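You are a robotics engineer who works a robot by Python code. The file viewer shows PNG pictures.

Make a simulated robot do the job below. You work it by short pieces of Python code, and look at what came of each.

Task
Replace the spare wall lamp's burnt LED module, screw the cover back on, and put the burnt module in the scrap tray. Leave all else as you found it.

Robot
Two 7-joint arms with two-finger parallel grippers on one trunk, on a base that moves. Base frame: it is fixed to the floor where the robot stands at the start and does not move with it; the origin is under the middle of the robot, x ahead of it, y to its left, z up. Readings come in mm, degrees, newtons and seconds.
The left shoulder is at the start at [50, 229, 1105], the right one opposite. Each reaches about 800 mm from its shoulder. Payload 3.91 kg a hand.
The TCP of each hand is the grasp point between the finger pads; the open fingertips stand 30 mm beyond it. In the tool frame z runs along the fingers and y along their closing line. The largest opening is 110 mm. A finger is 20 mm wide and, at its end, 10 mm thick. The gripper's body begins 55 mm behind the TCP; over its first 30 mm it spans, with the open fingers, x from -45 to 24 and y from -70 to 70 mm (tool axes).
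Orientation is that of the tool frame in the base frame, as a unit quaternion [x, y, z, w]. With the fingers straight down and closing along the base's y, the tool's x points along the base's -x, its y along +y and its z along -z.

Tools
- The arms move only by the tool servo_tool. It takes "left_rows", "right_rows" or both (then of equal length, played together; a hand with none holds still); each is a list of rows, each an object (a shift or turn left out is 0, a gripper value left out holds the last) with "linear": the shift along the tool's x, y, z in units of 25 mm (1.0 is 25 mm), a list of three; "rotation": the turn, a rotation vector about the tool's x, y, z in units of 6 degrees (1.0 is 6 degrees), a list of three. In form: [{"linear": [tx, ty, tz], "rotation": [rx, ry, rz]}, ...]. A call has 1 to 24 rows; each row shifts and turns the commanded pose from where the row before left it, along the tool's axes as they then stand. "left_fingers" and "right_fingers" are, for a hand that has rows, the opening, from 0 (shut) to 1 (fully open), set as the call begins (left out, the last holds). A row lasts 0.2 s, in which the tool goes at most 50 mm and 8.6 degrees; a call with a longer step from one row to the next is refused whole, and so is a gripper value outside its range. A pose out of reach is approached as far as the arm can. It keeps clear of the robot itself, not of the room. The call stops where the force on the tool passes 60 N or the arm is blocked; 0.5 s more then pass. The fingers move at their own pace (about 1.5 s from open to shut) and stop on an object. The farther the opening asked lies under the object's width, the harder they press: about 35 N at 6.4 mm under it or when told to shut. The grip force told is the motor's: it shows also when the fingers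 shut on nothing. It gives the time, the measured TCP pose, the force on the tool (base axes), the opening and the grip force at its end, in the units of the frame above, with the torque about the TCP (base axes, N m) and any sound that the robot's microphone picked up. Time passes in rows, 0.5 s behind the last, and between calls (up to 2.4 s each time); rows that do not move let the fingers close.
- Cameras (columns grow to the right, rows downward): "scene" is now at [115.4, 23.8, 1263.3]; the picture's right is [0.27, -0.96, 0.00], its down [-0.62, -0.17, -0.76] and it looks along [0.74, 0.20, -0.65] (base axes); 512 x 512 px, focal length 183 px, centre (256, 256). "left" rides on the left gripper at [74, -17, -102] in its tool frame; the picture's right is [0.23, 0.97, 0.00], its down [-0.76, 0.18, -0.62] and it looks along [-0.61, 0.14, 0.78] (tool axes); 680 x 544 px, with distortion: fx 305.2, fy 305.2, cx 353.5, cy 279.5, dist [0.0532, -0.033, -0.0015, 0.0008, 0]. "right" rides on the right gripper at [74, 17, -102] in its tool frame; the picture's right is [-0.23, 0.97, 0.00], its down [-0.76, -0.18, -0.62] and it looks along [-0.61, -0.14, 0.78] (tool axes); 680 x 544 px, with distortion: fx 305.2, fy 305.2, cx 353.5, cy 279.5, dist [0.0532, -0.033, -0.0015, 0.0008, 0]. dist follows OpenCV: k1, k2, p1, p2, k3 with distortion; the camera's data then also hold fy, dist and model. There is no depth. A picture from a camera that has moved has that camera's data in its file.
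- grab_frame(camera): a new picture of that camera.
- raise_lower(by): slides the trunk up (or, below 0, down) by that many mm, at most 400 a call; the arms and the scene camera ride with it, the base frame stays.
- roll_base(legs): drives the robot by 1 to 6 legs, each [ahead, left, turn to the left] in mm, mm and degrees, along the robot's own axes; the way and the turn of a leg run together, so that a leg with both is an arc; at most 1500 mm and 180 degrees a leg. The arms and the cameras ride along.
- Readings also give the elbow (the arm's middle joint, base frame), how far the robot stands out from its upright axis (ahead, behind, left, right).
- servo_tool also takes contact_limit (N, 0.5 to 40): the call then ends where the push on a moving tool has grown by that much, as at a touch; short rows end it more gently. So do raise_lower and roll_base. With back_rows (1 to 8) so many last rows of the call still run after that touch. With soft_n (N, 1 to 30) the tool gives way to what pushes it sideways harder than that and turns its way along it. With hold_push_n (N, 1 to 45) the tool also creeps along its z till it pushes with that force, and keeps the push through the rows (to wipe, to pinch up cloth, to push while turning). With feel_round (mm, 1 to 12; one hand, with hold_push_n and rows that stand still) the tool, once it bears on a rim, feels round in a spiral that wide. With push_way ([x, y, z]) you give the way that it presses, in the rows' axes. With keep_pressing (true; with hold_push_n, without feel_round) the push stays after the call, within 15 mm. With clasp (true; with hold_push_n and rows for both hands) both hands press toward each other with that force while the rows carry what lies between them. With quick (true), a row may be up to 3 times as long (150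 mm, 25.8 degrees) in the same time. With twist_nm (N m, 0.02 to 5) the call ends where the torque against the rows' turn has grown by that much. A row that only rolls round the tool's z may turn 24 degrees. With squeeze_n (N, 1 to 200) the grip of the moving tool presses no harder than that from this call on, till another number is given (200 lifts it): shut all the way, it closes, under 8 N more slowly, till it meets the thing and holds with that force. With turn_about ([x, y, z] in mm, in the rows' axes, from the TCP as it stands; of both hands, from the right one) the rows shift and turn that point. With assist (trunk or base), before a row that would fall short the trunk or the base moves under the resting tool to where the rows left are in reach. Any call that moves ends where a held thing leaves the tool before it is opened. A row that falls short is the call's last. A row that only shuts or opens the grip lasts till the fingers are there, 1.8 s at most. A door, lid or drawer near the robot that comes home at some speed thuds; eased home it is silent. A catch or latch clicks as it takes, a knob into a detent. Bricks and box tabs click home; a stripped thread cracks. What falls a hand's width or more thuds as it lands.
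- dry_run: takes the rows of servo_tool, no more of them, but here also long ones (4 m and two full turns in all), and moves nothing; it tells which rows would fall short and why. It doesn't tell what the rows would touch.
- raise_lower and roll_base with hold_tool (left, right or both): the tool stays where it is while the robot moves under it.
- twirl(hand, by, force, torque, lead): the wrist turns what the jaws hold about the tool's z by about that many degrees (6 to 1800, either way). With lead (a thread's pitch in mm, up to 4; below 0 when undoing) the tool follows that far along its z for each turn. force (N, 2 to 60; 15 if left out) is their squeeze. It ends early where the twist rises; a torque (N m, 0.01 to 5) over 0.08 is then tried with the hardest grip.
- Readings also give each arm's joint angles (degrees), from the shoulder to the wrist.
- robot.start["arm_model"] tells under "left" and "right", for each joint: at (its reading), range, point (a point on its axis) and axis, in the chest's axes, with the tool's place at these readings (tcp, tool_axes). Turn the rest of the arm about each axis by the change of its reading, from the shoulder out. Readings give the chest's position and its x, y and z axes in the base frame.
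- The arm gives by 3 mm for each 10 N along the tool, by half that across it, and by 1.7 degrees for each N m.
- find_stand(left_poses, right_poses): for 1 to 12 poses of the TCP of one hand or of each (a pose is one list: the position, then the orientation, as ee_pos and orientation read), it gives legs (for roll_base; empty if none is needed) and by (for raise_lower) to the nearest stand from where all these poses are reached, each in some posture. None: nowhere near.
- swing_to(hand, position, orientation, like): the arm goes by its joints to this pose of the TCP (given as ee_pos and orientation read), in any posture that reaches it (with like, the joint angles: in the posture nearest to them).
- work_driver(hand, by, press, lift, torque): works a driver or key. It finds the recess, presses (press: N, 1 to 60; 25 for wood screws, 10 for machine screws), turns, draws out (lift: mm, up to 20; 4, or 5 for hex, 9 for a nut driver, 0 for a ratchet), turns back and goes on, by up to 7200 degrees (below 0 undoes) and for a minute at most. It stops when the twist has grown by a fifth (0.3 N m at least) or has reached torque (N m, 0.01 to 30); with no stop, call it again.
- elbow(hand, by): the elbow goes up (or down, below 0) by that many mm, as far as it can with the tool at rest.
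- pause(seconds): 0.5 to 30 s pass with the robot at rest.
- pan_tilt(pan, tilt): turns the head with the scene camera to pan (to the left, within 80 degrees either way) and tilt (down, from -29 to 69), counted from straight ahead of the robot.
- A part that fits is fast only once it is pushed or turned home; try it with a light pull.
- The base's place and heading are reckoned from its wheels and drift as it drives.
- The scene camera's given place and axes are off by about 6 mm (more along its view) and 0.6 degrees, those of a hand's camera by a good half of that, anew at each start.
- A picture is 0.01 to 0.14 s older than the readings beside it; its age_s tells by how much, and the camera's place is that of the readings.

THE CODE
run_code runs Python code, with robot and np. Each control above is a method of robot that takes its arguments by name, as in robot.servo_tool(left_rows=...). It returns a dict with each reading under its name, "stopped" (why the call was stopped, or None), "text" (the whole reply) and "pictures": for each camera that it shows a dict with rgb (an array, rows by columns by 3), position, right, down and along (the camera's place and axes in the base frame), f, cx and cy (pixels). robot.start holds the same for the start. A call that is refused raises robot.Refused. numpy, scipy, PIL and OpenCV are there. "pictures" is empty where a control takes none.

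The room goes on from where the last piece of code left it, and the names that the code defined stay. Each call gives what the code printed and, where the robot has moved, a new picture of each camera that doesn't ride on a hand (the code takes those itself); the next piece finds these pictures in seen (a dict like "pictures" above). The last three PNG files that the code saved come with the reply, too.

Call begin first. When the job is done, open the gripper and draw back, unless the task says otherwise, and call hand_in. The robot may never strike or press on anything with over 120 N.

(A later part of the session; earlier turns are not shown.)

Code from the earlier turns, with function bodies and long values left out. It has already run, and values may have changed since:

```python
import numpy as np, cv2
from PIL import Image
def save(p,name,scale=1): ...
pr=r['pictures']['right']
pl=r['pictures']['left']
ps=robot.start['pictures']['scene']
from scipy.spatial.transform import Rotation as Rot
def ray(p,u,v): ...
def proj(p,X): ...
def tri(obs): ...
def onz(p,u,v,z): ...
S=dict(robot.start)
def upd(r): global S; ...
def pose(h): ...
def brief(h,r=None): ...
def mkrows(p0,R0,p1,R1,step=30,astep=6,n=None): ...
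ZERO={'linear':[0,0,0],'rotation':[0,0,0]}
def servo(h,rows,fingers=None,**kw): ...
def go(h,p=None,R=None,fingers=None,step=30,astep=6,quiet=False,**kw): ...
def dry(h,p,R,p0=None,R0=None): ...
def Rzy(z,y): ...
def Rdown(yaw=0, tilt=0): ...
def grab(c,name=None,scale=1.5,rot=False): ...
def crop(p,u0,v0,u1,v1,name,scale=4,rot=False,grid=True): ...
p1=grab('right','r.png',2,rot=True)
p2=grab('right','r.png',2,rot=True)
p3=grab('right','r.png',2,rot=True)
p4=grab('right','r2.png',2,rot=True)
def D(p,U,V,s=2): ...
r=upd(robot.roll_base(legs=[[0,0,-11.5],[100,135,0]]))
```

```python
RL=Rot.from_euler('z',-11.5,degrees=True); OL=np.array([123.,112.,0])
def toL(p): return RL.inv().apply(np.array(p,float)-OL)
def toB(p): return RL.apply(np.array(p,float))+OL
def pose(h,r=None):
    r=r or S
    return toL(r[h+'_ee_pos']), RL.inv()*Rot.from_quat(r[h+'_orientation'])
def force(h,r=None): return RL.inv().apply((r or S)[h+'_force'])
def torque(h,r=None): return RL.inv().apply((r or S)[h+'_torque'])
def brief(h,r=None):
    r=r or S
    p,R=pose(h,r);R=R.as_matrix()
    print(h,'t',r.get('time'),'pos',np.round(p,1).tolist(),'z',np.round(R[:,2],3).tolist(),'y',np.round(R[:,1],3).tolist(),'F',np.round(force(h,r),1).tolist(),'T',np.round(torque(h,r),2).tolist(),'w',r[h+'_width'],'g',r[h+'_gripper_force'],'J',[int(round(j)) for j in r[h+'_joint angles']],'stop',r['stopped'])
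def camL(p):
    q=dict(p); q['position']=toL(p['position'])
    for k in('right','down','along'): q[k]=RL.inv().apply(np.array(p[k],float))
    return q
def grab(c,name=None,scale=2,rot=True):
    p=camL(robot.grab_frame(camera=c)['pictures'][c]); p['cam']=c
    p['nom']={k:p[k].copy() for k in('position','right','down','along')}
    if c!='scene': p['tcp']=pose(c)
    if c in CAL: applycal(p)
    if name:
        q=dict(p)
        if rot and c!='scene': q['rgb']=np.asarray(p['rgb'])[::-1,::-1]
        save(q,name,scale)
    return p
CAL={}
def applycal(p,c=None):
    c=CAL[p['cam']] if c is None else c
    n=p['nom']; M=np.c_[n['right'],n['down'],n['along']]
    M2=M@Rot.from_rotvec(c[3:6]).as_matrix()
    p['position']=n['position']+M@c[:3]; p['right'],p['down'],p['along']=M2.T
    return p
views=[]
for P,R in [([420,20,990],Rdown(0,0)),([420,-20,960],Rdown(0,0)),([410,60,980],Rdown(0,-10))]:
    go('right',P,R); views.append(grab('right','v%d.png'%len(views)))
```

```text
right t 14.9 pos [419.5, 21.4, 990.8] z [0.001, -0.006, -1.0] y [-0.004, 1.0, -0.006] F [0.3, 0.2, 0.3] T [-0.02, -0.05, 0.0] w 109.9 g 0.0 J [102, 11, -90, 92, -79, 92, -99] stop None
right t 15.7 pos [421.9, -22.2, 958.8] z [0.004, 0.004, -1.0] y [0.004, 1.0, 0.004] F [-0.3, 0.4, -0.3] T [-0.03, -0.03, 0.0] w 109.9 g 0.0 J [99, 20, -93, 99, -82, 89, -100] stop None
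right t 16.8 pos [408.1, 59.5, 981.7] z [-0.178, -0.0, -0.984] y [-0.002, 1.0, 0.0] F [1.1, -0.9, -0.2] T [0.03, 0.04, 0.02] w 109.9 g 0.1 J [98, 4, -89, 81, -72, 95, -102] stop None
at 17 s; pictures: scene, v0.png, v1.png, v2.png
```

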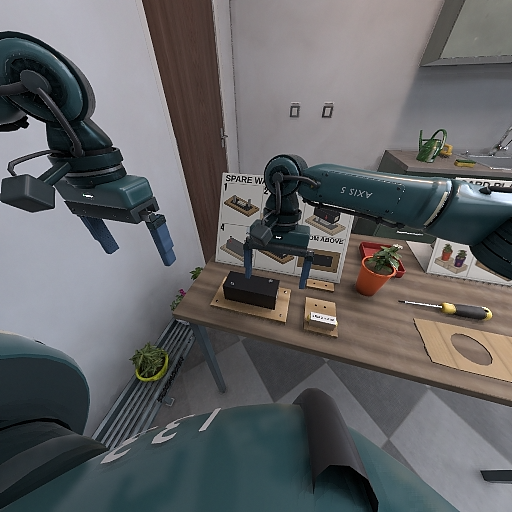

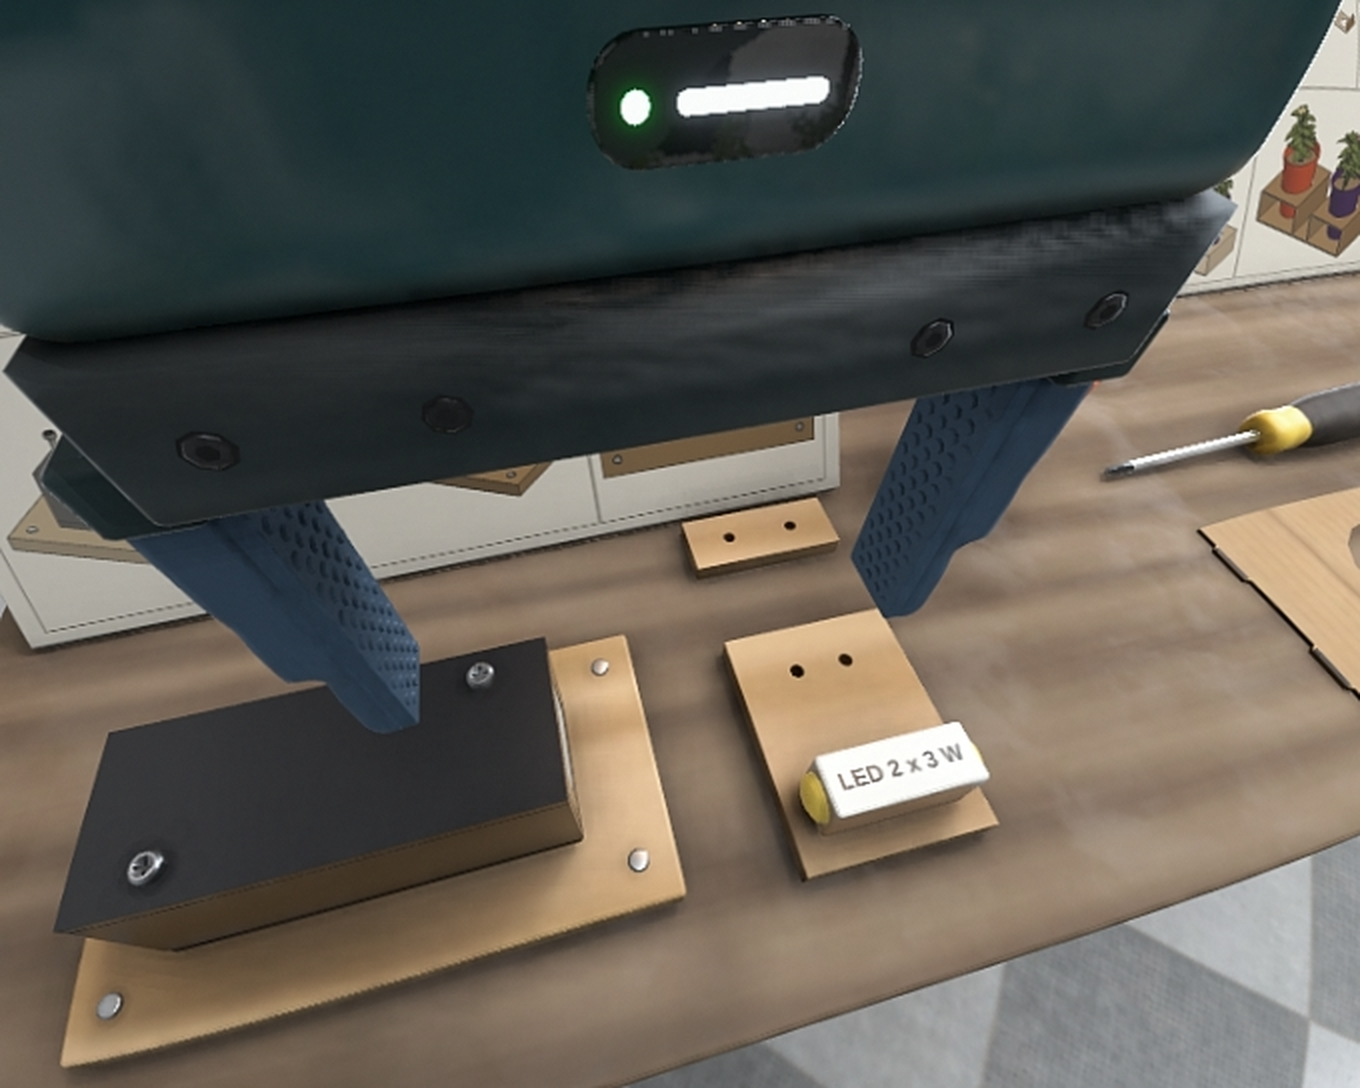

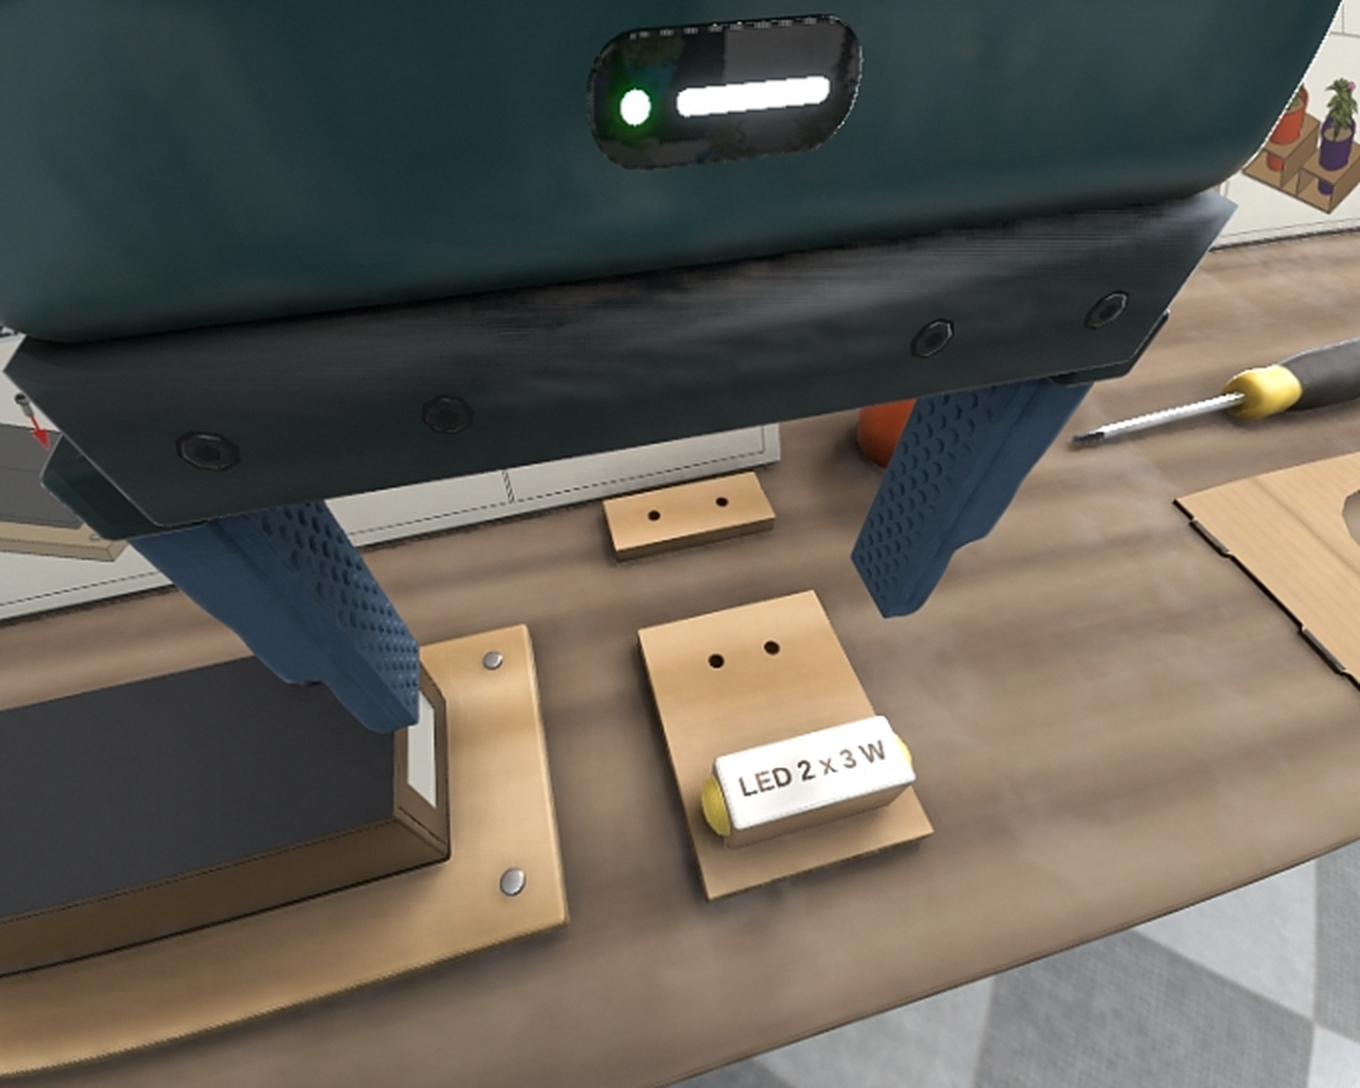

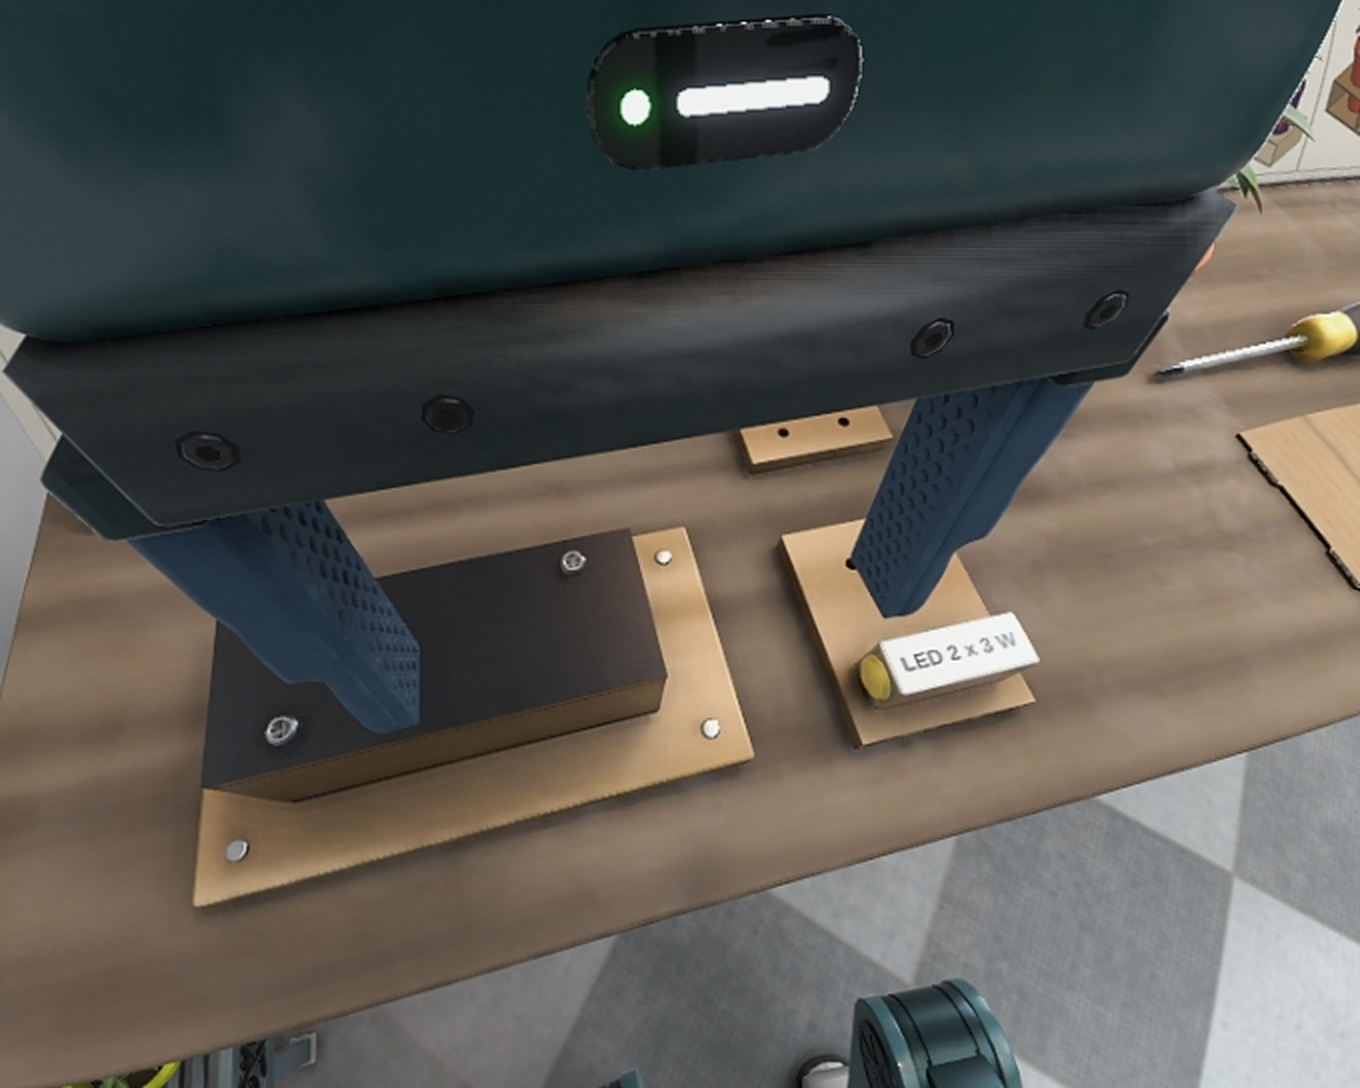

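```python
go('right',[420,0,990],Rdown(0,0))
def blob(p,uv,r=6,dark=True):
    g=np.asarray(p['rgb']).astype(float).mean(2)
    u,v=uv
    for it in range(3):
        iu,iv=int(round(u)),int(round(v))
        if iu-r<0 or iv-r<0 or iu+r>=680 or iv+r>=544: return None
        w=g[iv-r:iv+r+1,iu-r:iu+r+1]
        bg=np.median(w); m=(bg-w) if dark else (w-bg)
        if m.max()<25: return None
        m=np.clip(m-0.3*m.max(),0,None)
        yy,xx=np.mgrid[-r:r+1,-r:r+1]
        u=iu+(m*xx).sum()/m.sum(); v=iv+(m*yy).sum()/m.sum()
    return np.array([u,v])
P={}
P['hL']=tri([D(views[0],797,671),D(views[1],716,661),D(views[2],850,564)])[0]
P['hR']=onz(*D(views[0],846,660),P['hL'][2]);P['bL']=onz(*D(views[0],729,537),P['hL'][2]);P['bR']=onz(*D(views[0],790,525),P['hL'][2])
print(P)
for k in ['hL','hR','bL','bR']: P[k][2]=829
P['hL']=onz(*D(views[0],797,671),829);P['hR']=onz(*D(views[0],846,660),829);P['bL']=onz(*D(views[0],729,537),829);P['bR']=onz(*D(views[0],790,525),829)
rep=[]
for i in range(6):
    s=[1,-1][i%2]
    servo('right',[{'linear':[0,s*0.6,0]},{'linear':[0,-s*0.6,0]},ZERO,ZERO])
    p=grab('right'); rep.append(p)
    pp,RR=pose('right')
    print(pp,np.degrees((RR*Rdown().inv()).as_rotvec()),[blob(p,proj(p,P[k])) for k in('hL','bR')],S['robot x, y, heading'],S['chest position'],S['right_joint angles'])
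```

```text
right t 17.8 pos [420.9, 0.6, 988.7] z [0.002, 0.0, -1.0] y [-0.002, 1.0, 0.0] F [0.8, 0.3, -0.3] T [0.0, 0.0, -0.03] w 109.9 g 0.0 J [101, 15, -90, 95, -79, 92, -100] stop None
{'hL': array([450.71, -53.59, 835.32]), 'hR': array([451.47, -77.78, 835.32]), 'bL': array([531.4 , -47.24, 835.32]), 'bR': array([531.94, -81.88, 835.32])}
[420.83   0.61 988.8 ] [0.   0.   0.14] [array([300.89, 203.73]), array([301.09, 278.44])] [123.3, 114.5, -11.6] [123.2, 110.4, 1108.8] [101.3, 15.2, -90.5, 95.2, -79.0, 91.5, -100.0]
[422.63   1.28 989.3 ] [0.   0.   0.02] [array([299.94, 202.15]), array([300.46, 277.26])] [123.3, 114.5, -11.6] [123.3, 110.5, 1108.8] [101.1, 15.1, -90.4, 94.8, -79.1, 91.6, -100.3]
[420.92   1.14 987.5 ] [0.   0.   0.14] [array([299.21, 202.59]), array([299.83, 277.57])] [123.3, 114.5, -11.6] [123.2, 110.4, 1108.8] [101.0, 15.0, -90.2, 94.7, -79.2, 91.7, -100.2]
[421.16   1.5  988.7 ] [0.   0.   0.02] [array([300.78, 203.84]), array([301.06, 278.35])] [123.3, 114.5, -11.6] [123.2, 110.3, 1108.8] [101.0, 15.1, -90.1, 95.1, -79.2, 91.9, -99.9]
[421.05  -0.47 988.9 ] [0.   0.   0.02] [array([301.12, 203.7 ]), array([301.41, 278.33])] [123.3, 114.5, -11.6] [123.2, 110.4, 1108.8] [100.8, 15.3, -90.0, 95.2, -79.3, 91.9, -99.9]
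[420.14   0.47 988.2 ] [-0.11 -0.01  0.14] [array([301.47, 204.55]), array([301.68, 279.07])] [123.3, 114.5, -11.6] [123.2, 110.3, 1108.8] [100.7, 15.2, -89.9, 95.3, -79.5, 92.0, -99.8]
at 24 s; pictures: scene
```

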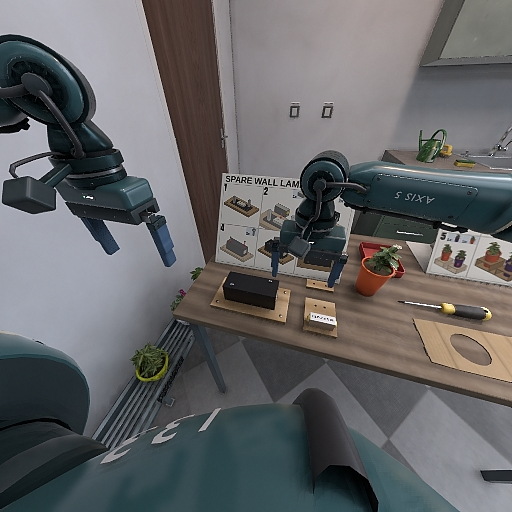

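```python
def dry(h,p,R):
    a,b=pose(h)
    rows=mkrows(a,b,p,R,n=8)
    r=robot.dry_run(**{h+'_rows':rows}); print(r['text']); return r
views+= [rep[0],rep[3]]
def settle(h): return servo(h,[ZERO])
for Pp,R in [([430,-30,980],Rdown(40,0)),([440,-50,970],Rdown(80,0)),([430,40,990],Rdown(45,-10)),([420,20,980],Rdown(-35,0)),([440,50,990],Rdown(-60,-5)),([420,-60,950],Rdown(10,15))]:
    r=go('right',Pp,R)
    if r['stopped']: break
    settle('right'); views.append(grab('right'))
def sheet(ps_,name,cols=3,rot=True,scale=0.75):
    ims=[np.asarray(p['rgb']).astype(np.uint8)[::-1,::-1] if rot else np.asarray(p['rgb']).astype(np.uint8) for p in ps_]
    while len(ims)%cols: ims.append(np.zeros_like(ims[0]))
    a=np.vstack([np.hstack(ims[i:i+cols]) for i in range(0,len(ims),cols)])
    Image.fromarray(cv2.resize(a,None,fx=scale,fy=scale,interpolation=cv2.INTER_AREA)).save(name)
sheet(views[5:],'sh.png')
```

```text
right t 25.8 pos [428.6, -29.3, 981.0] z [-0.001, 0.002, -1.0] y [-0.641, 0.768, 0.002] F [0.1, 0.2, 0.5] T [-0.01, 0.01, -0.02] w 109.9 g 0.2 J [100, 20, -89, 97, -80, 93, -143] stop None
right t 27.7 pos [440.8, -46.3, 972.0] z [-0.001, 0.002, -1.0] y [-0.925, 0.379, 0.002] F [0.1, 0.1, -0.1] T [0.03, 0.02, -0.01] w 109.9 g 0.1 J [85, 21, -75, 97, -92, 104, -172] stop None
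right t 29.5 pos [429.6, 40.9, 991.0] z [-0.122, -0.122, -0.985] y [-0.708, 0.706, 0.0] F [0.0, -1.0, -0.5] T [0.02, 0.02, -0.03] w 109.9 g 0.0 J [98, 2, -88, 77, -77, 103, -149] stop None
right t 33.0 pos [419.4, 19.4, 979.5] z [-0.002, -0.002, -1.0] y [0.576, 0.817, -0.003] F [0.7, 1.1, -0.6] T [0.01, -0.02, 0.02] w 109.9 g 0.1 J [102, 12, -92, 93, -78, 90, -64] stop None
right t 34.8 pos [439.3, 49.3, 989.4] z [-0.042, 0.072, -0.997] y [0.865, 0.501, -0.001] F [0.9, 0.3, 0.1] T [0.0, -0.01, 0.03] w 109.9 g 0.0 J [102, 7, -91, 83, -75, 88, -44] stop None
right t 38.0 pos [420.2, -58.1, 948.4] z [0.249, 0.05, -0.967] y [-0.178, 0.984, 0.005] F [0.2, 0.1, 0.1] T [0.02, 0.0, -0.01] w 109.9 g 0.0 J [101, 29, -97, 115, -96, 81, -104] stop None
at 38 s; pictures: scene, sh.png
```

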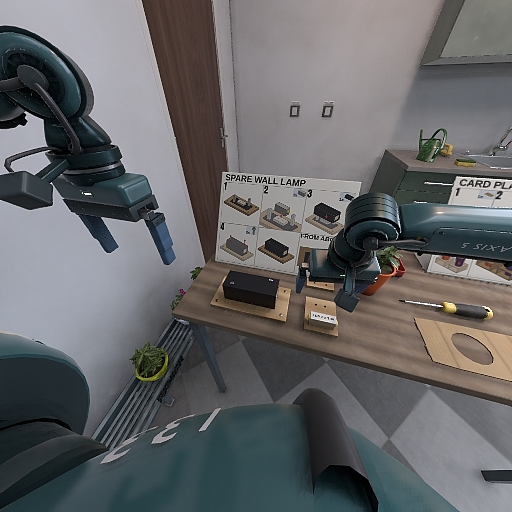

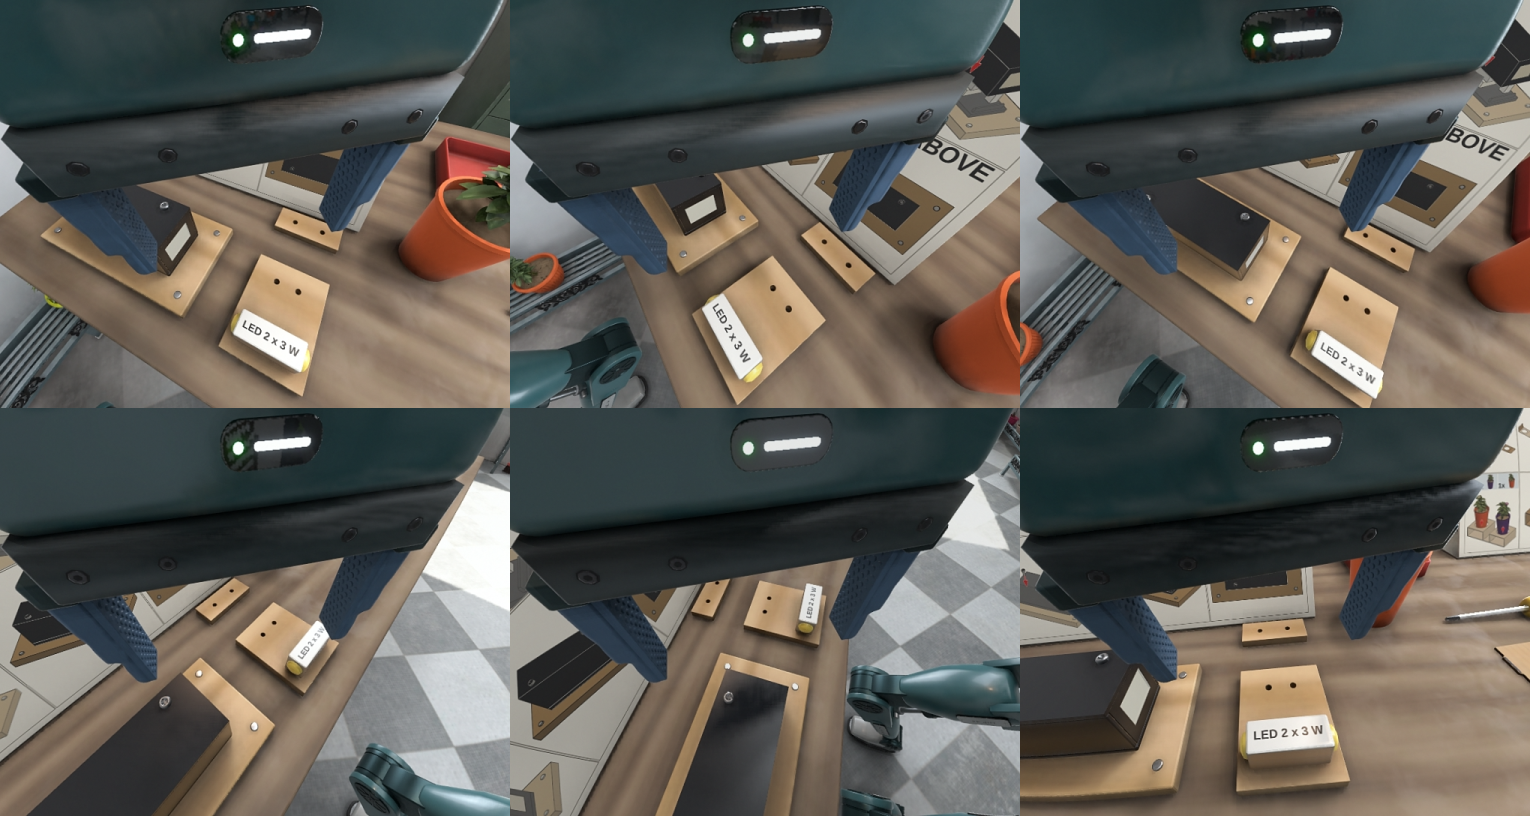

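```python
from scipy.optimize import least_squares
from scipy import ndimage as ndi
def featimg(p,kind):
    a=np.asarray(p['rgb']).astype(float)
    if kind=='hole': return -a.mean(2)
    if kind=='riv': return -(a[...,0]-a[...,2])/(a[...,0]+a[...,2]+20)*400
    if kind=='scr': return a.mean(2)
def detect(p,X,kind,diam,search=8):
    uv=proj(p,X); dist=np.linalg.norm(np.array(X)-p['position'])
    rad=diam/2*p['f']/((np.array(X)-p['position'])@p['along'])
    r=int(rad+search)
    iu,iv=np.round(uv).astype(int)
    if iu-r<0 or iv-r<0 or iu+r>=680 or iv+r>=544: return None
    w=featimg(p,kind)[iv-r:iv+r+1,iu-r:iu+r+1]
    bg=np.median(w); m=w-bg
    sm=ndi.gaussian_filter(m,rad*0.5)-ndi.gaussian_filter(m,rad*1.5)
    k=np.unravel_index(np.argmax(sm),sm.shape)
    pk=ndi.gaussian_filter(m,0.7)[k]
    if pk<25: return None
    lab,n=ndi.label(m>0.5*pk)
    if lab[k]==0: return None
    mk=ndi.binary_fill_holes(lab==lab[k])
    if mk[0].any() or mk[-1].any() or mk[:,0].any() or mk[:,-1].any(): return None
    if not (0.3<mk.sum()/(np.pi*rad**2)<1.8): return None
    mk2=ndi.binary_dilation(mk)
    ww=np.clip((m/pk-0.15)/0.7,0,1)*mk2; ww[ndi.binary_erosion(mk)]=1
    yy,xx=np.mgrid[-r:r+1,-r:r+1]
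    return np.array([iu+(ww*xx).sum()/ww.sum(),iv+(ww*yy).sum()/ww.sum()])
v0=views[0]
P['r1']=onz(*D(v0,600,667),832);P['r2']=onz(*D(v0,638,860),832);P['r3']=onz(*D(v0,109,1005),832)
KIND={'hL':('hole',5.5),'hR':('hole',5.5),'bL':('hole',5),'bR':('hole',5),'r1':('riv',8),'r2':('riv',8),'r3':('riv',8)}
def collect(vs,search=8):
    obs=[]
    for i,p in enumerate(vs):
        for k,(kind,d) in KIND.items():
            uv=detect(p,P[k],kind,d,search)
            if uv is not None: obs.append((i,k,uv))
    return obs
def perturb(p,c,d):
    q=dict(p); applycal(q,c)
    tp=p['tcp'][0]; Rr=Rot.from_rotvec(d[3:])
    q['position']=tp+Rr.apply(q['position']-tp)+d[:3]
    for k in('right','down','along'): q[k]=Rr.apply(q[k])
    return q
def BA(vs,obs,keys,fixP=False):
    n=len(vs)
    def un(x):
        c=x[:6]; d=x[6:6+6*n].reshape(n,6); X={k:(P[k] if fixP else x[6+6*n+3*j:9+6*n+3*j]) for j,k in enumerate(keys)}
        return c,d,X
    def res(x):
        c,d,X=un(x); qs=[perturb(p,c,d[i]) for i,p in enumerate(vs)]
        r=[(proj(qs[i],X[k])-uv)/0.3 for i,k,uv in obs]
        return np.r_[np.concatenate(r),c[:3]/3,c[3:]/np.radians(.5),(d[:,:3]/0.6).ravel(),(d[:,3:]/np.radians(.1)).ravel()]
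    x0=np.r_[np.zeros(6+6*n),np.concatenate([P[k] for k in keys])] if not fixP else np.zeros(6+6*n)
    s=least_squares(res,x0,loss='soft_l1',f_scale=2,x_scale='jac')
    c,d,X=un(s.x); r=res(s.x)[:2*len(obs)].reshape(-1,2)*.3
    C=np.linalg.inv(s.jac.T@s.jac); sd=np.sqrt(np.diag(C))
    print('rms px',np.sqrt((r**2).mean()),'cal',c[:3],np.degrees(c[3:]),'sd',sd[:3],np.degrees(sd[3:6]))
    print('bad',[(obs[j][0],obs[j][1],r[j]) for j in range(len(obs)) if np.abs(r[j]).max()>0.9])
    print(np.c_[d[:,:3],np.degrees(d[:,3:])])
    return c,d,X,r
obs=collect(views); print(len(obs))
c,d,X,r=BA(views,obs,list(KIND)); print(X)
```

```text
68
rms px 0.06581672800527828 cal [-0.2   3.17  1.86] [0.1  0.4  0.08] sd [0.92 1.44 1.82] [0.16 0.23 0.31]
bad []
[[-0.39 -0.15 -0.6  -0.04  0.03  0.01]
 [ 0.53 -0.78  0.23 -0.05 -0.04 -0.02]
 [-0.2   0.51 -0.2   0.01  0.01  0.06]
 [ 0.9   0.68  0.56  0.1  -0.04  0.  ]
 [ 0.03 -0.05  0.58  0.03  0.    0.07]
 [-0.46  0.42 -0.45 -0.    0.02 -0.01]
 [-0.36 -0.15 -0.35 -0.01  0.05 -0.04]
 [ 0.78 -0.48  0.07 -0.03 -0.05 -0.05]
 [-0.02  0.03  0.23 -0.01 -0.01 -0.02]
 [-0.34  0.09 -0.43  0.04  0.04  0.03]
 [-0.19 -0.14  0.35 -0.01 -0.02 -0.01]]
{'hL': array([455.83, -54.16, 831.7 ]), 'hR': array([456.23, -78.01, 831.78]), 'bL': array([537.43, -47.44, 830.55]), 'bR': array([537.91, -82.19, 830.73]), 'r1': array([476.17,  33.49, 834.89]), 'r2': array([396.64,  32.27, 834.7 ]), 'r3': array([393.91, 212.66, 833.57])}
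at 38 s; pictures: none, as the robot has not moved
```

```python
CAL['right']=c; P.update(X)
for i,p in enumerate(views):
    views[i]=perturb(p,c,d[i])
go('right',[420,-100,1030],Rdown(0,0))
go('right',[470,-400,1000],Rdown(0,0)); settle('right'); d1=grab('right','d1.png')
go('right',[520,-400,960],Rdown(-60,0)); settle('right'); d2=grab('right','d2.png')
```

```text
right t 39.6 pos [418.6, -101.7, 1031.9] z [0.004, 0.0, -1.0] y [-0.0, 1.0, 0.0] F [-0.1, 0.1, 0.0] T [0.0, -0.02, 0.0] w 109.9 g 0.0 J [109, 33, -91, 104, -73, 95, -107] stop None
right t 42.2 pos [470.9, -397.6, 1001.0] z [0.004, 0.0, -1.0] y [-0.0, 1.0, 0.0] F [-0.2, 0.3, 0.0] T [-0.01, 0.04, 0.0] w 109.9 g 0.1 J [104, 66, -93, 90, -84, 99, -155] stop None
right t 45.0 pos [519.3, -401.8, 958.9] z [-0.004, 0.002, -1.0] y [0.868, 0.496, -0.002] F [-0.2, -0.0, 0.6] T [-0.03, 0.01, -0.01] w 109.9 g 0.1 J [100, 58, -98, 77, -85, 93, -101] stop None
at 45 s; pictures: scene, d1.png, d2.png
```

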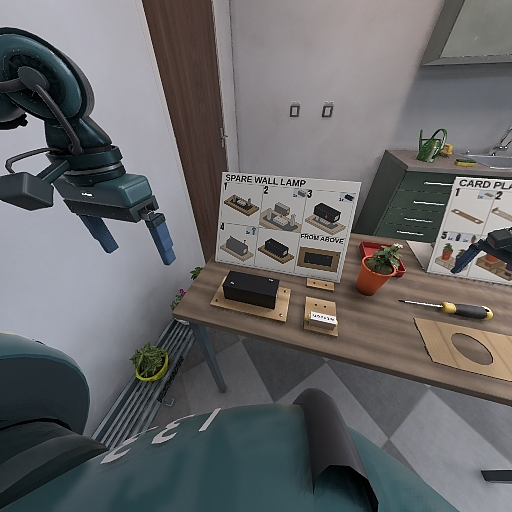

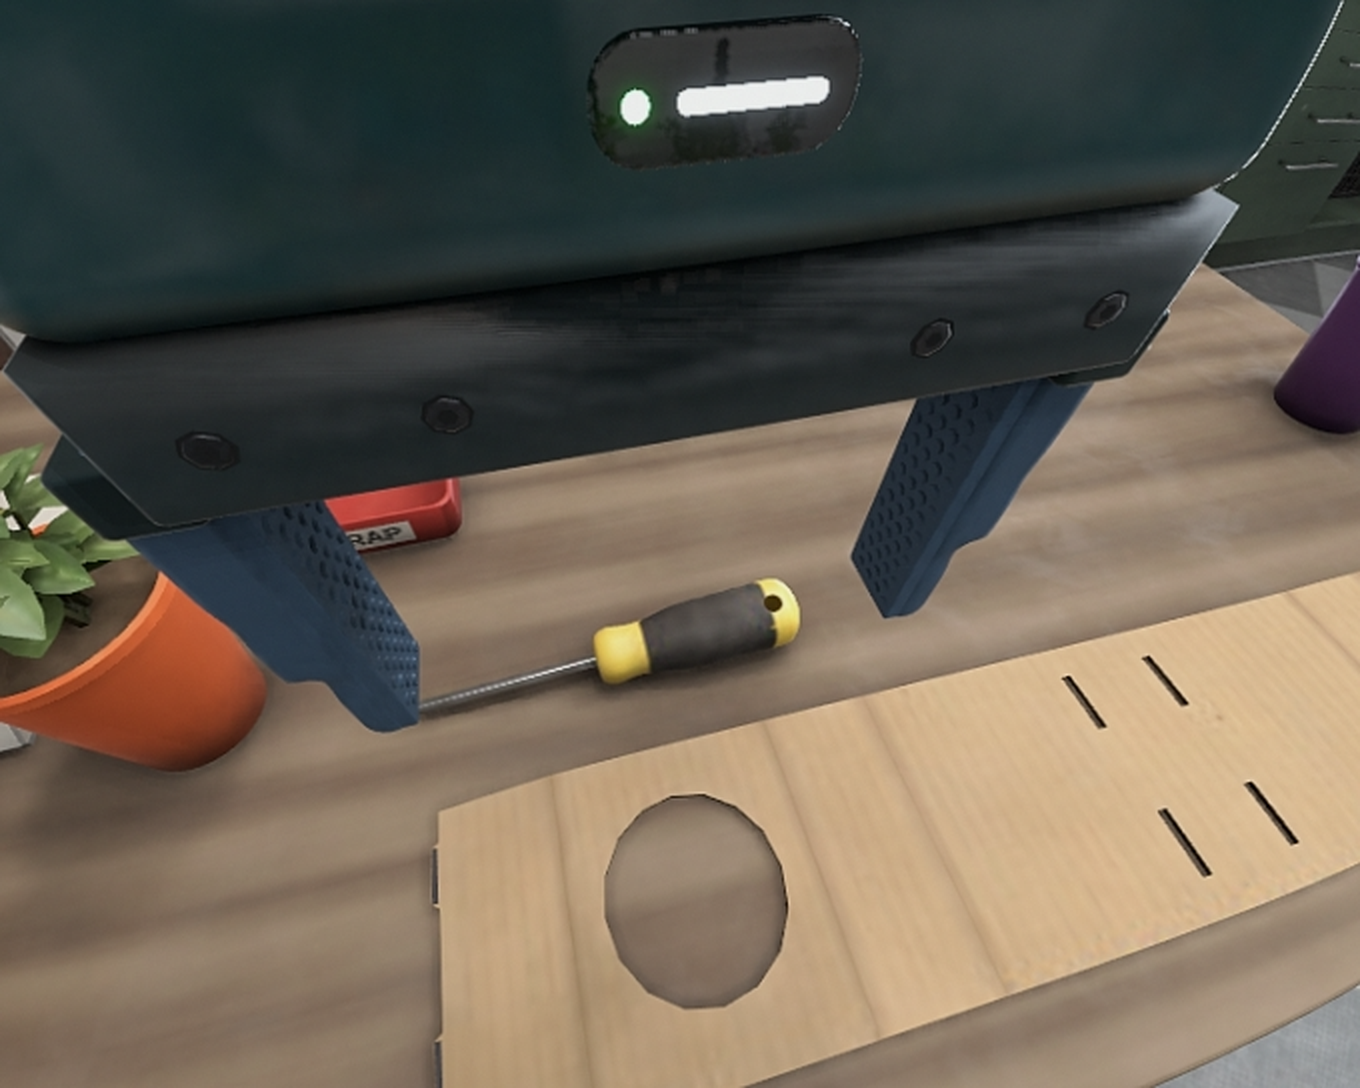

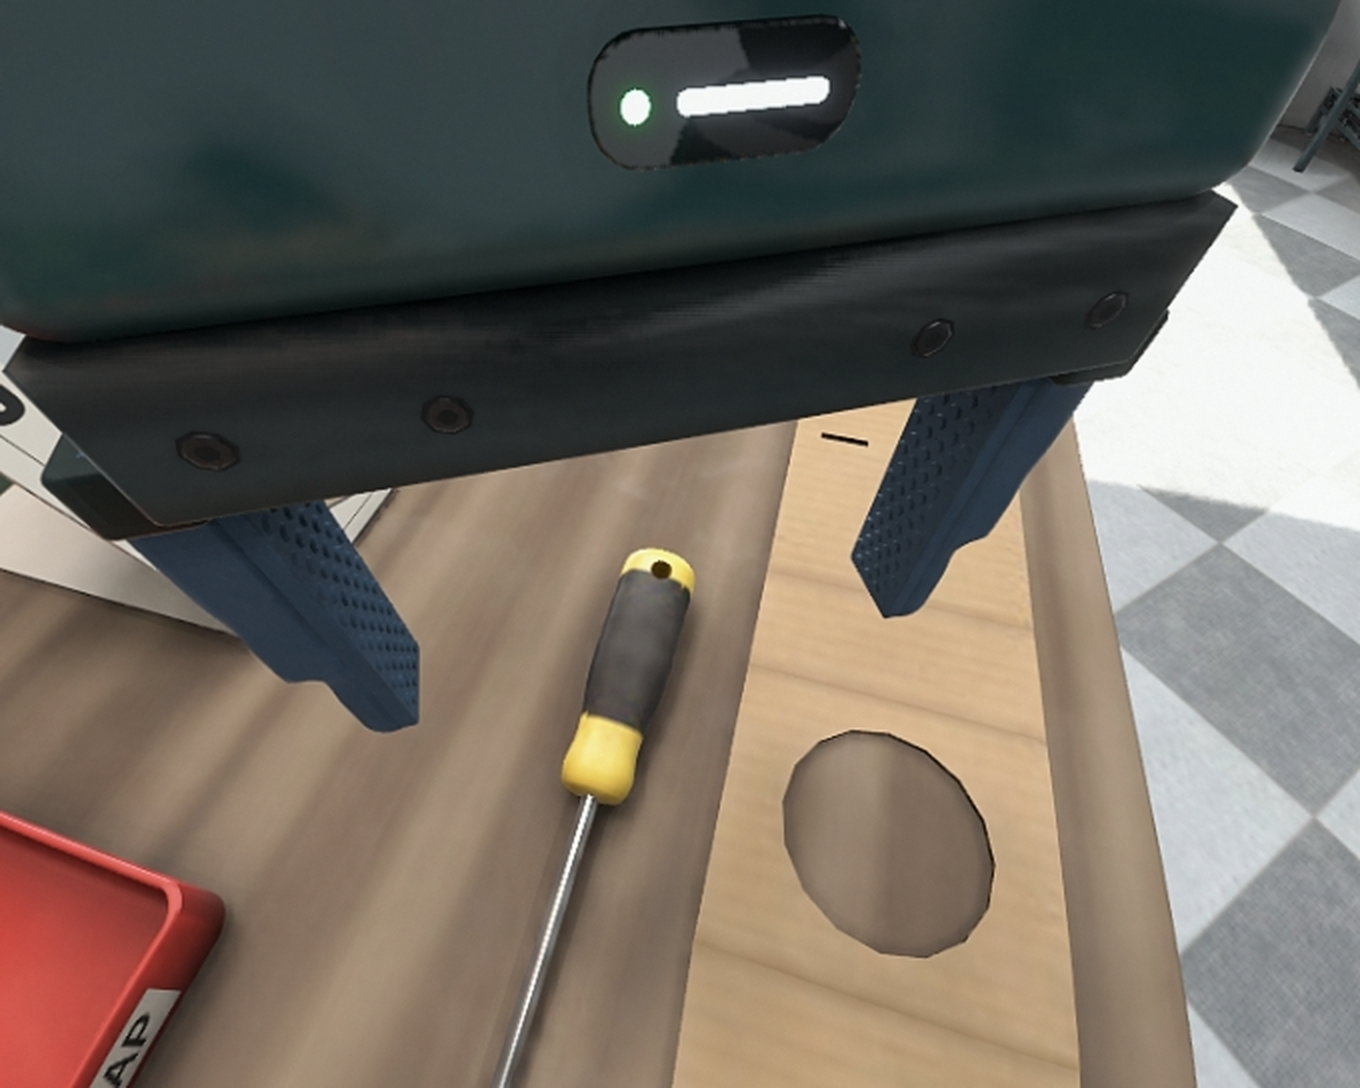

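```python
go('right',[535,-370,970],Rdown(-88,0)); settle('right'); d3=grab('right','d3.png')
print('hang hole',tri([D(d1,773,603),D(d2,661,569)]))
print('shaft root',tri([D(d1,597,661),D(d2,590,797)]))
print('slot',tri([D(d1,1065,677),D(d2,822,435)]),tri([D(d1,1103,727),D(d2,867,443)]))
print('tip',tri([D(views[0],1107,473),D(views[1],1075,442),D(views[2],1155,375)]))
def tool2cam(c):
    p=d3; tp,R=p['tcp']; return R.inv().apply(p['position']-tp)
print(tool2cam(0))
tp,R=d3['tcp']
for q in [(10,55,30),(-10,55,30),(10,-55,30),(-10,-55,30)]:
    uv=proj(d3,tp+R.apply(q)); print(q,(679-uv[0]+.5)*2-.5,(543-uv[1]+.5)*2-.5)
```

```text
right t 46.8 pos [535.2, -370.0, 970.6] z [-0.002, -0.006, -1.0] y [0.999, 0.034, -0.002] F [0.2, -0.1, -0.1] T [0.03, -0.0, 0.01] w 109.9 g 0.0 J [101, 53, -97, 75, -84, 94, -70] stop None
hang hole (array([ 538.3 , -471.69,  849.73]), [0.23, 0.23])
shaft root (array([ 539.1 , -384.54,  827.23]), [0.13, 0.13])
slot (array([ 482.49, -602.43,  823.35]), [0.21, 0.21]) (array([ 457.74, -604.96,  821.6 ]), [0.23, 0.23])
tip (array([ 540.42, -284.8 ,  821.28]), [0.45, 0.24, 0.46])
[  71.43   17.12 -102.44]
(10, 55, 30) 423.9560098490151 720.0188794340604
(-10, 55, 30) 424.69523983696706 640.2055725585233
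(10, -55, 30) 884.9221423311145 620.6717201327126
(-10, -55, 30) 850.1241592387007 556.0124739389894
at 47 s; pictures: scene, d3.png
```

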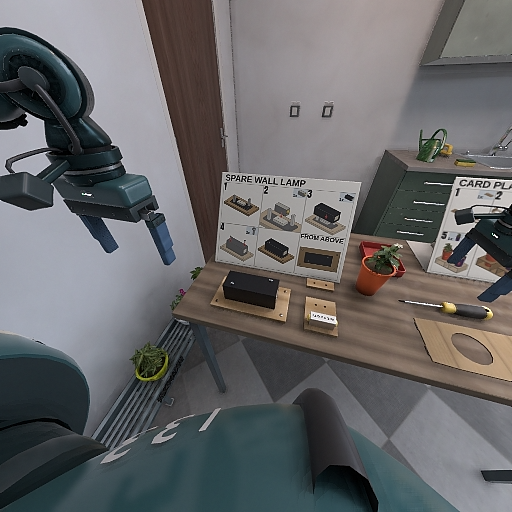

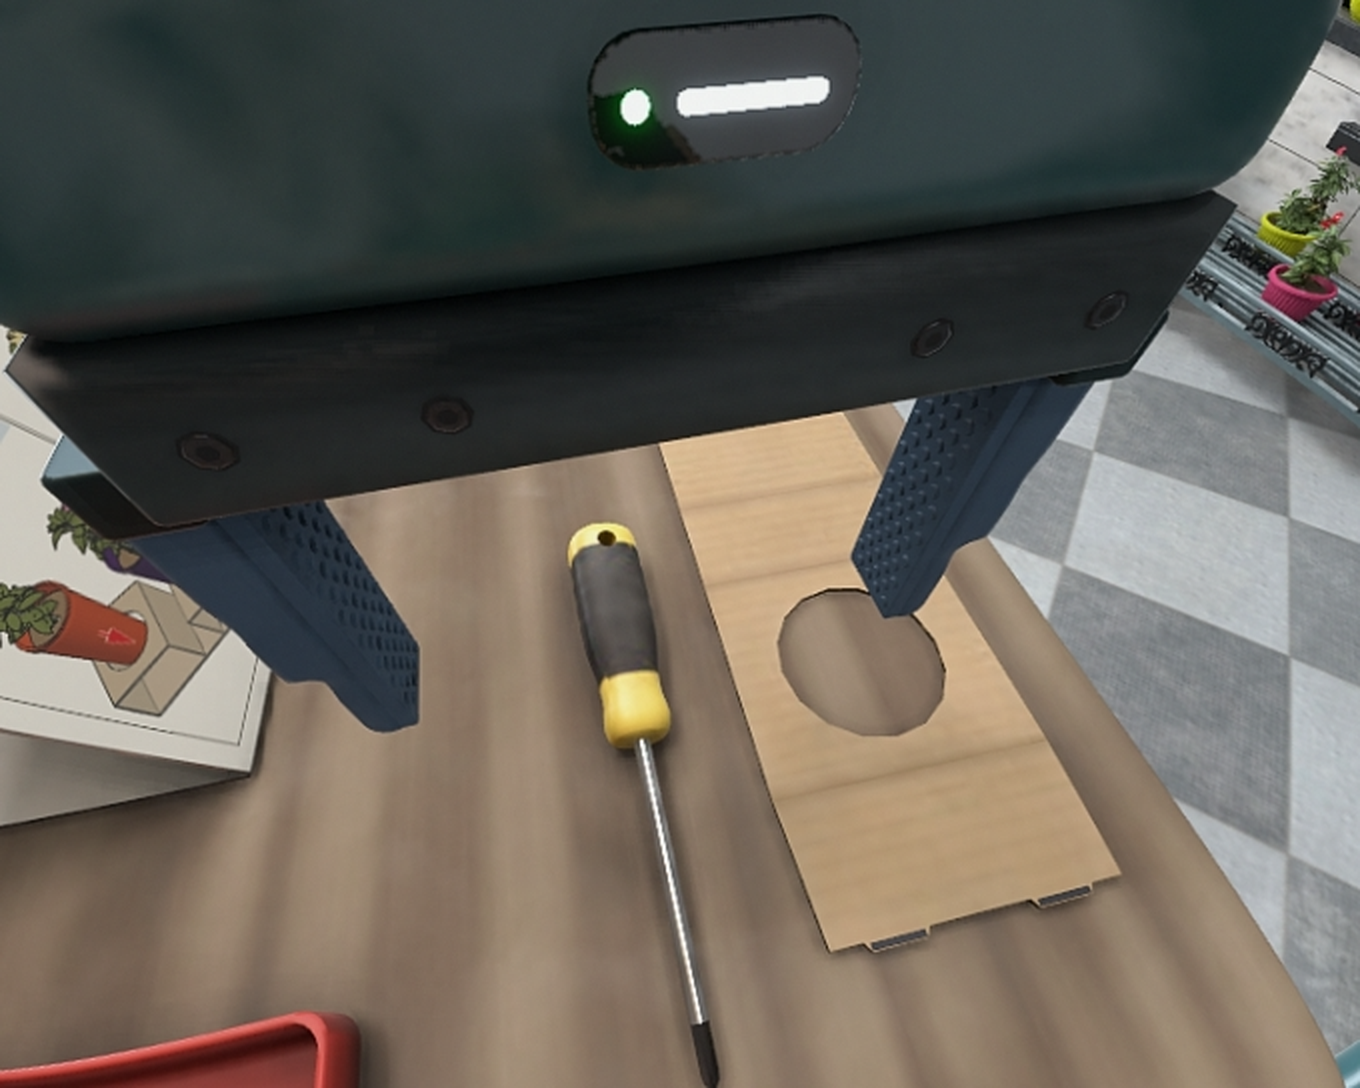

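```python
def Dp(p,X,s=2):
    uv=proj(p,X); return ((679-uv[0]+.5)*s-.5,(543-uv[1]+.5)*s-.5)
print('hang hole',tri([D(d1,773,603),D(d2,661,569),D(d3,606,538)]))
print('root',tri([D(d1,597,661),D(d2,590,797),D(d3,642,742)]))
print('tip',tri([D(views[0],1107,473),D(views[1],1075,442),D(d3,712,1088)]))
def ortho(p,x0,x1,y0,y1,z,res=0.25):
    # top view: up = +x, left = +y
    xs=np.arange(x1,x0,-res); ys=np.arange(y1,y0,-res)
    Y,Xg=np.meshgrid(ys,xs); W=np.stack([Xg,Y,np.full_like(Xg,z)],-1)
    return sample(p,W)
def projN(p,W):
    d=W-p['position']; cz=d@p['along']; x=d@p['right']/cz; y=d@p['down']/cz
    if p.get('dist') is not None:
        k1,k2,p1,p2,k3=p['dist']; r2=x*x+y*y; f=1+k1*r2+k2*r2*r2+k3*r2**3
        x,y=x*f+2*p1*x*y+p2*(r2+2*x*x), y*f+p1*(r2+2*y*y)+2*p2*x*y
    return p['cx']+p['f']*x,p['cy']+p['f']*y
def sample(p,W):
    u,v=projN(p,W)
    return cv2.remap(np.asarray(p['rgb']).astype(np.uint8),u.astype(np.float32),v.astype(np.float32),cv2.INTER_CUBIC)
def orthog(p,x0,x1,y0,y1,z,res=0.25,g=10):
    a=ortho(p,x0,x1,y0,y1,z,res).copy()
    for x in range(int(np.ceil(x0/g))*g,int(x1)+1,g):
        r=int(round((x1-x)/res)); cv2.line(a,(0,r),(12,r),(0,255,255),1); cv2.putText(a,str(x),(14,r+4),0,0.4,(0,255,255),1)
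        for y in range(int(np.ceil(y0/g))*g,int(y1)+1,g):
            cv2.circle(a,(int(round((y1-y)/res)),r),1,(0,255,255),-1)
    for y in range(int(np.ceil(y0/g))*g,int(y1)+1,g):
        cc=int(round((y1-y)/res)); cv2.line(a,(cc,0),(cc,12),(0,255,255),1); cv2.putText(a,str(y),(cc-15,24),0,0.35,(0,255,255),1)
    return a
Image.fromarray(np.vstack([orthog(p,505,575,-510,-270,830,0.2) for p in (d1,d2,d3)])).save('o.png')
```

```text
hang hole (array([ 538.6 , -471.99,  849.15]), [0.29, 0.27, 0.16])
root (array([ 538.75, -384.31,  827.78]), [0.11, 0.39, 0.45])
tip (array([ 537.28, -280.92,  825.13]), [0.56, 0.68, 1.17])
at 47 s; pictures: o.png
```

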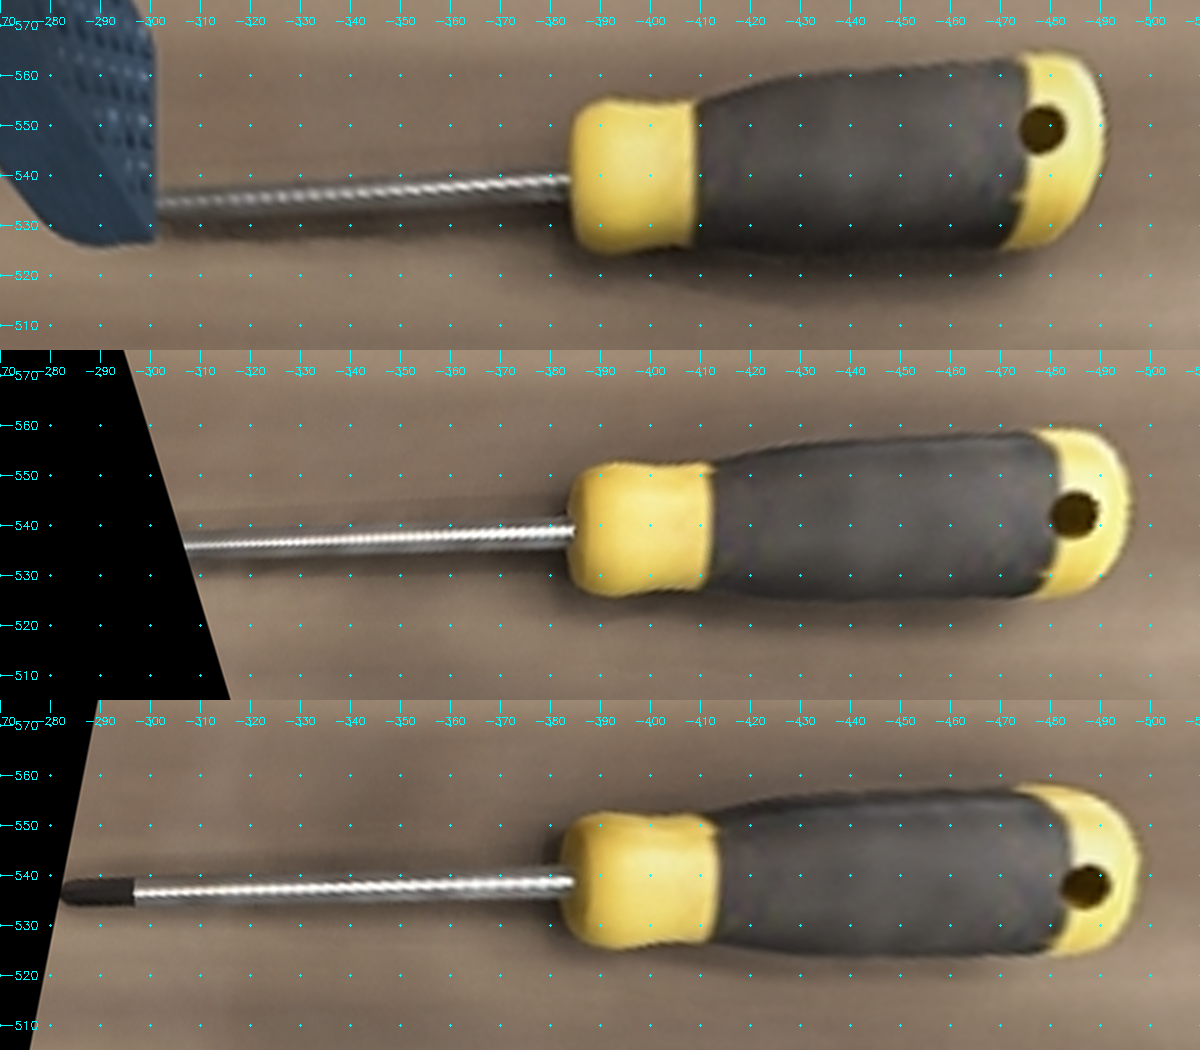

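```python
Rg=Rdown(-88.7,0)
go('right',[539.2,-405,890],Rg,fingers=0.44); go('right',[539.2,-405,872],Rg)
settle('right'); g1=grab('right','g1.png')
tp,R=g1['tcp']
Image.fromarray(orthog(g1,505,575,-510,-340,830,0.2)).save('o.png')
```

```text
right t 48.2 pos [540.4, -407.4, 888.8] z [-0.002, -0.003, -1.0] y [1.0, 0.024, -0.003] F [0.5, 0.7, 0.1] T [0.0, -0.01, 0.02] w 48.6 g 0.0 J [92, 54, -100, 71, -86, 84, -75] stop None
right t 48.8 pos [537.6, -403.3, 872.9] z [0.002, 0.006, -1.0] y [1.0, 0.024, 0.002] F [0.2, -0.3, -0.3] T [-0.02, -0.02, -0.03] w 48.6 g 0.1 J [91, 55, -100, 72, -86, 81, -75] stop None
at 49 s; pictures: scene, g1.png, o.png
```

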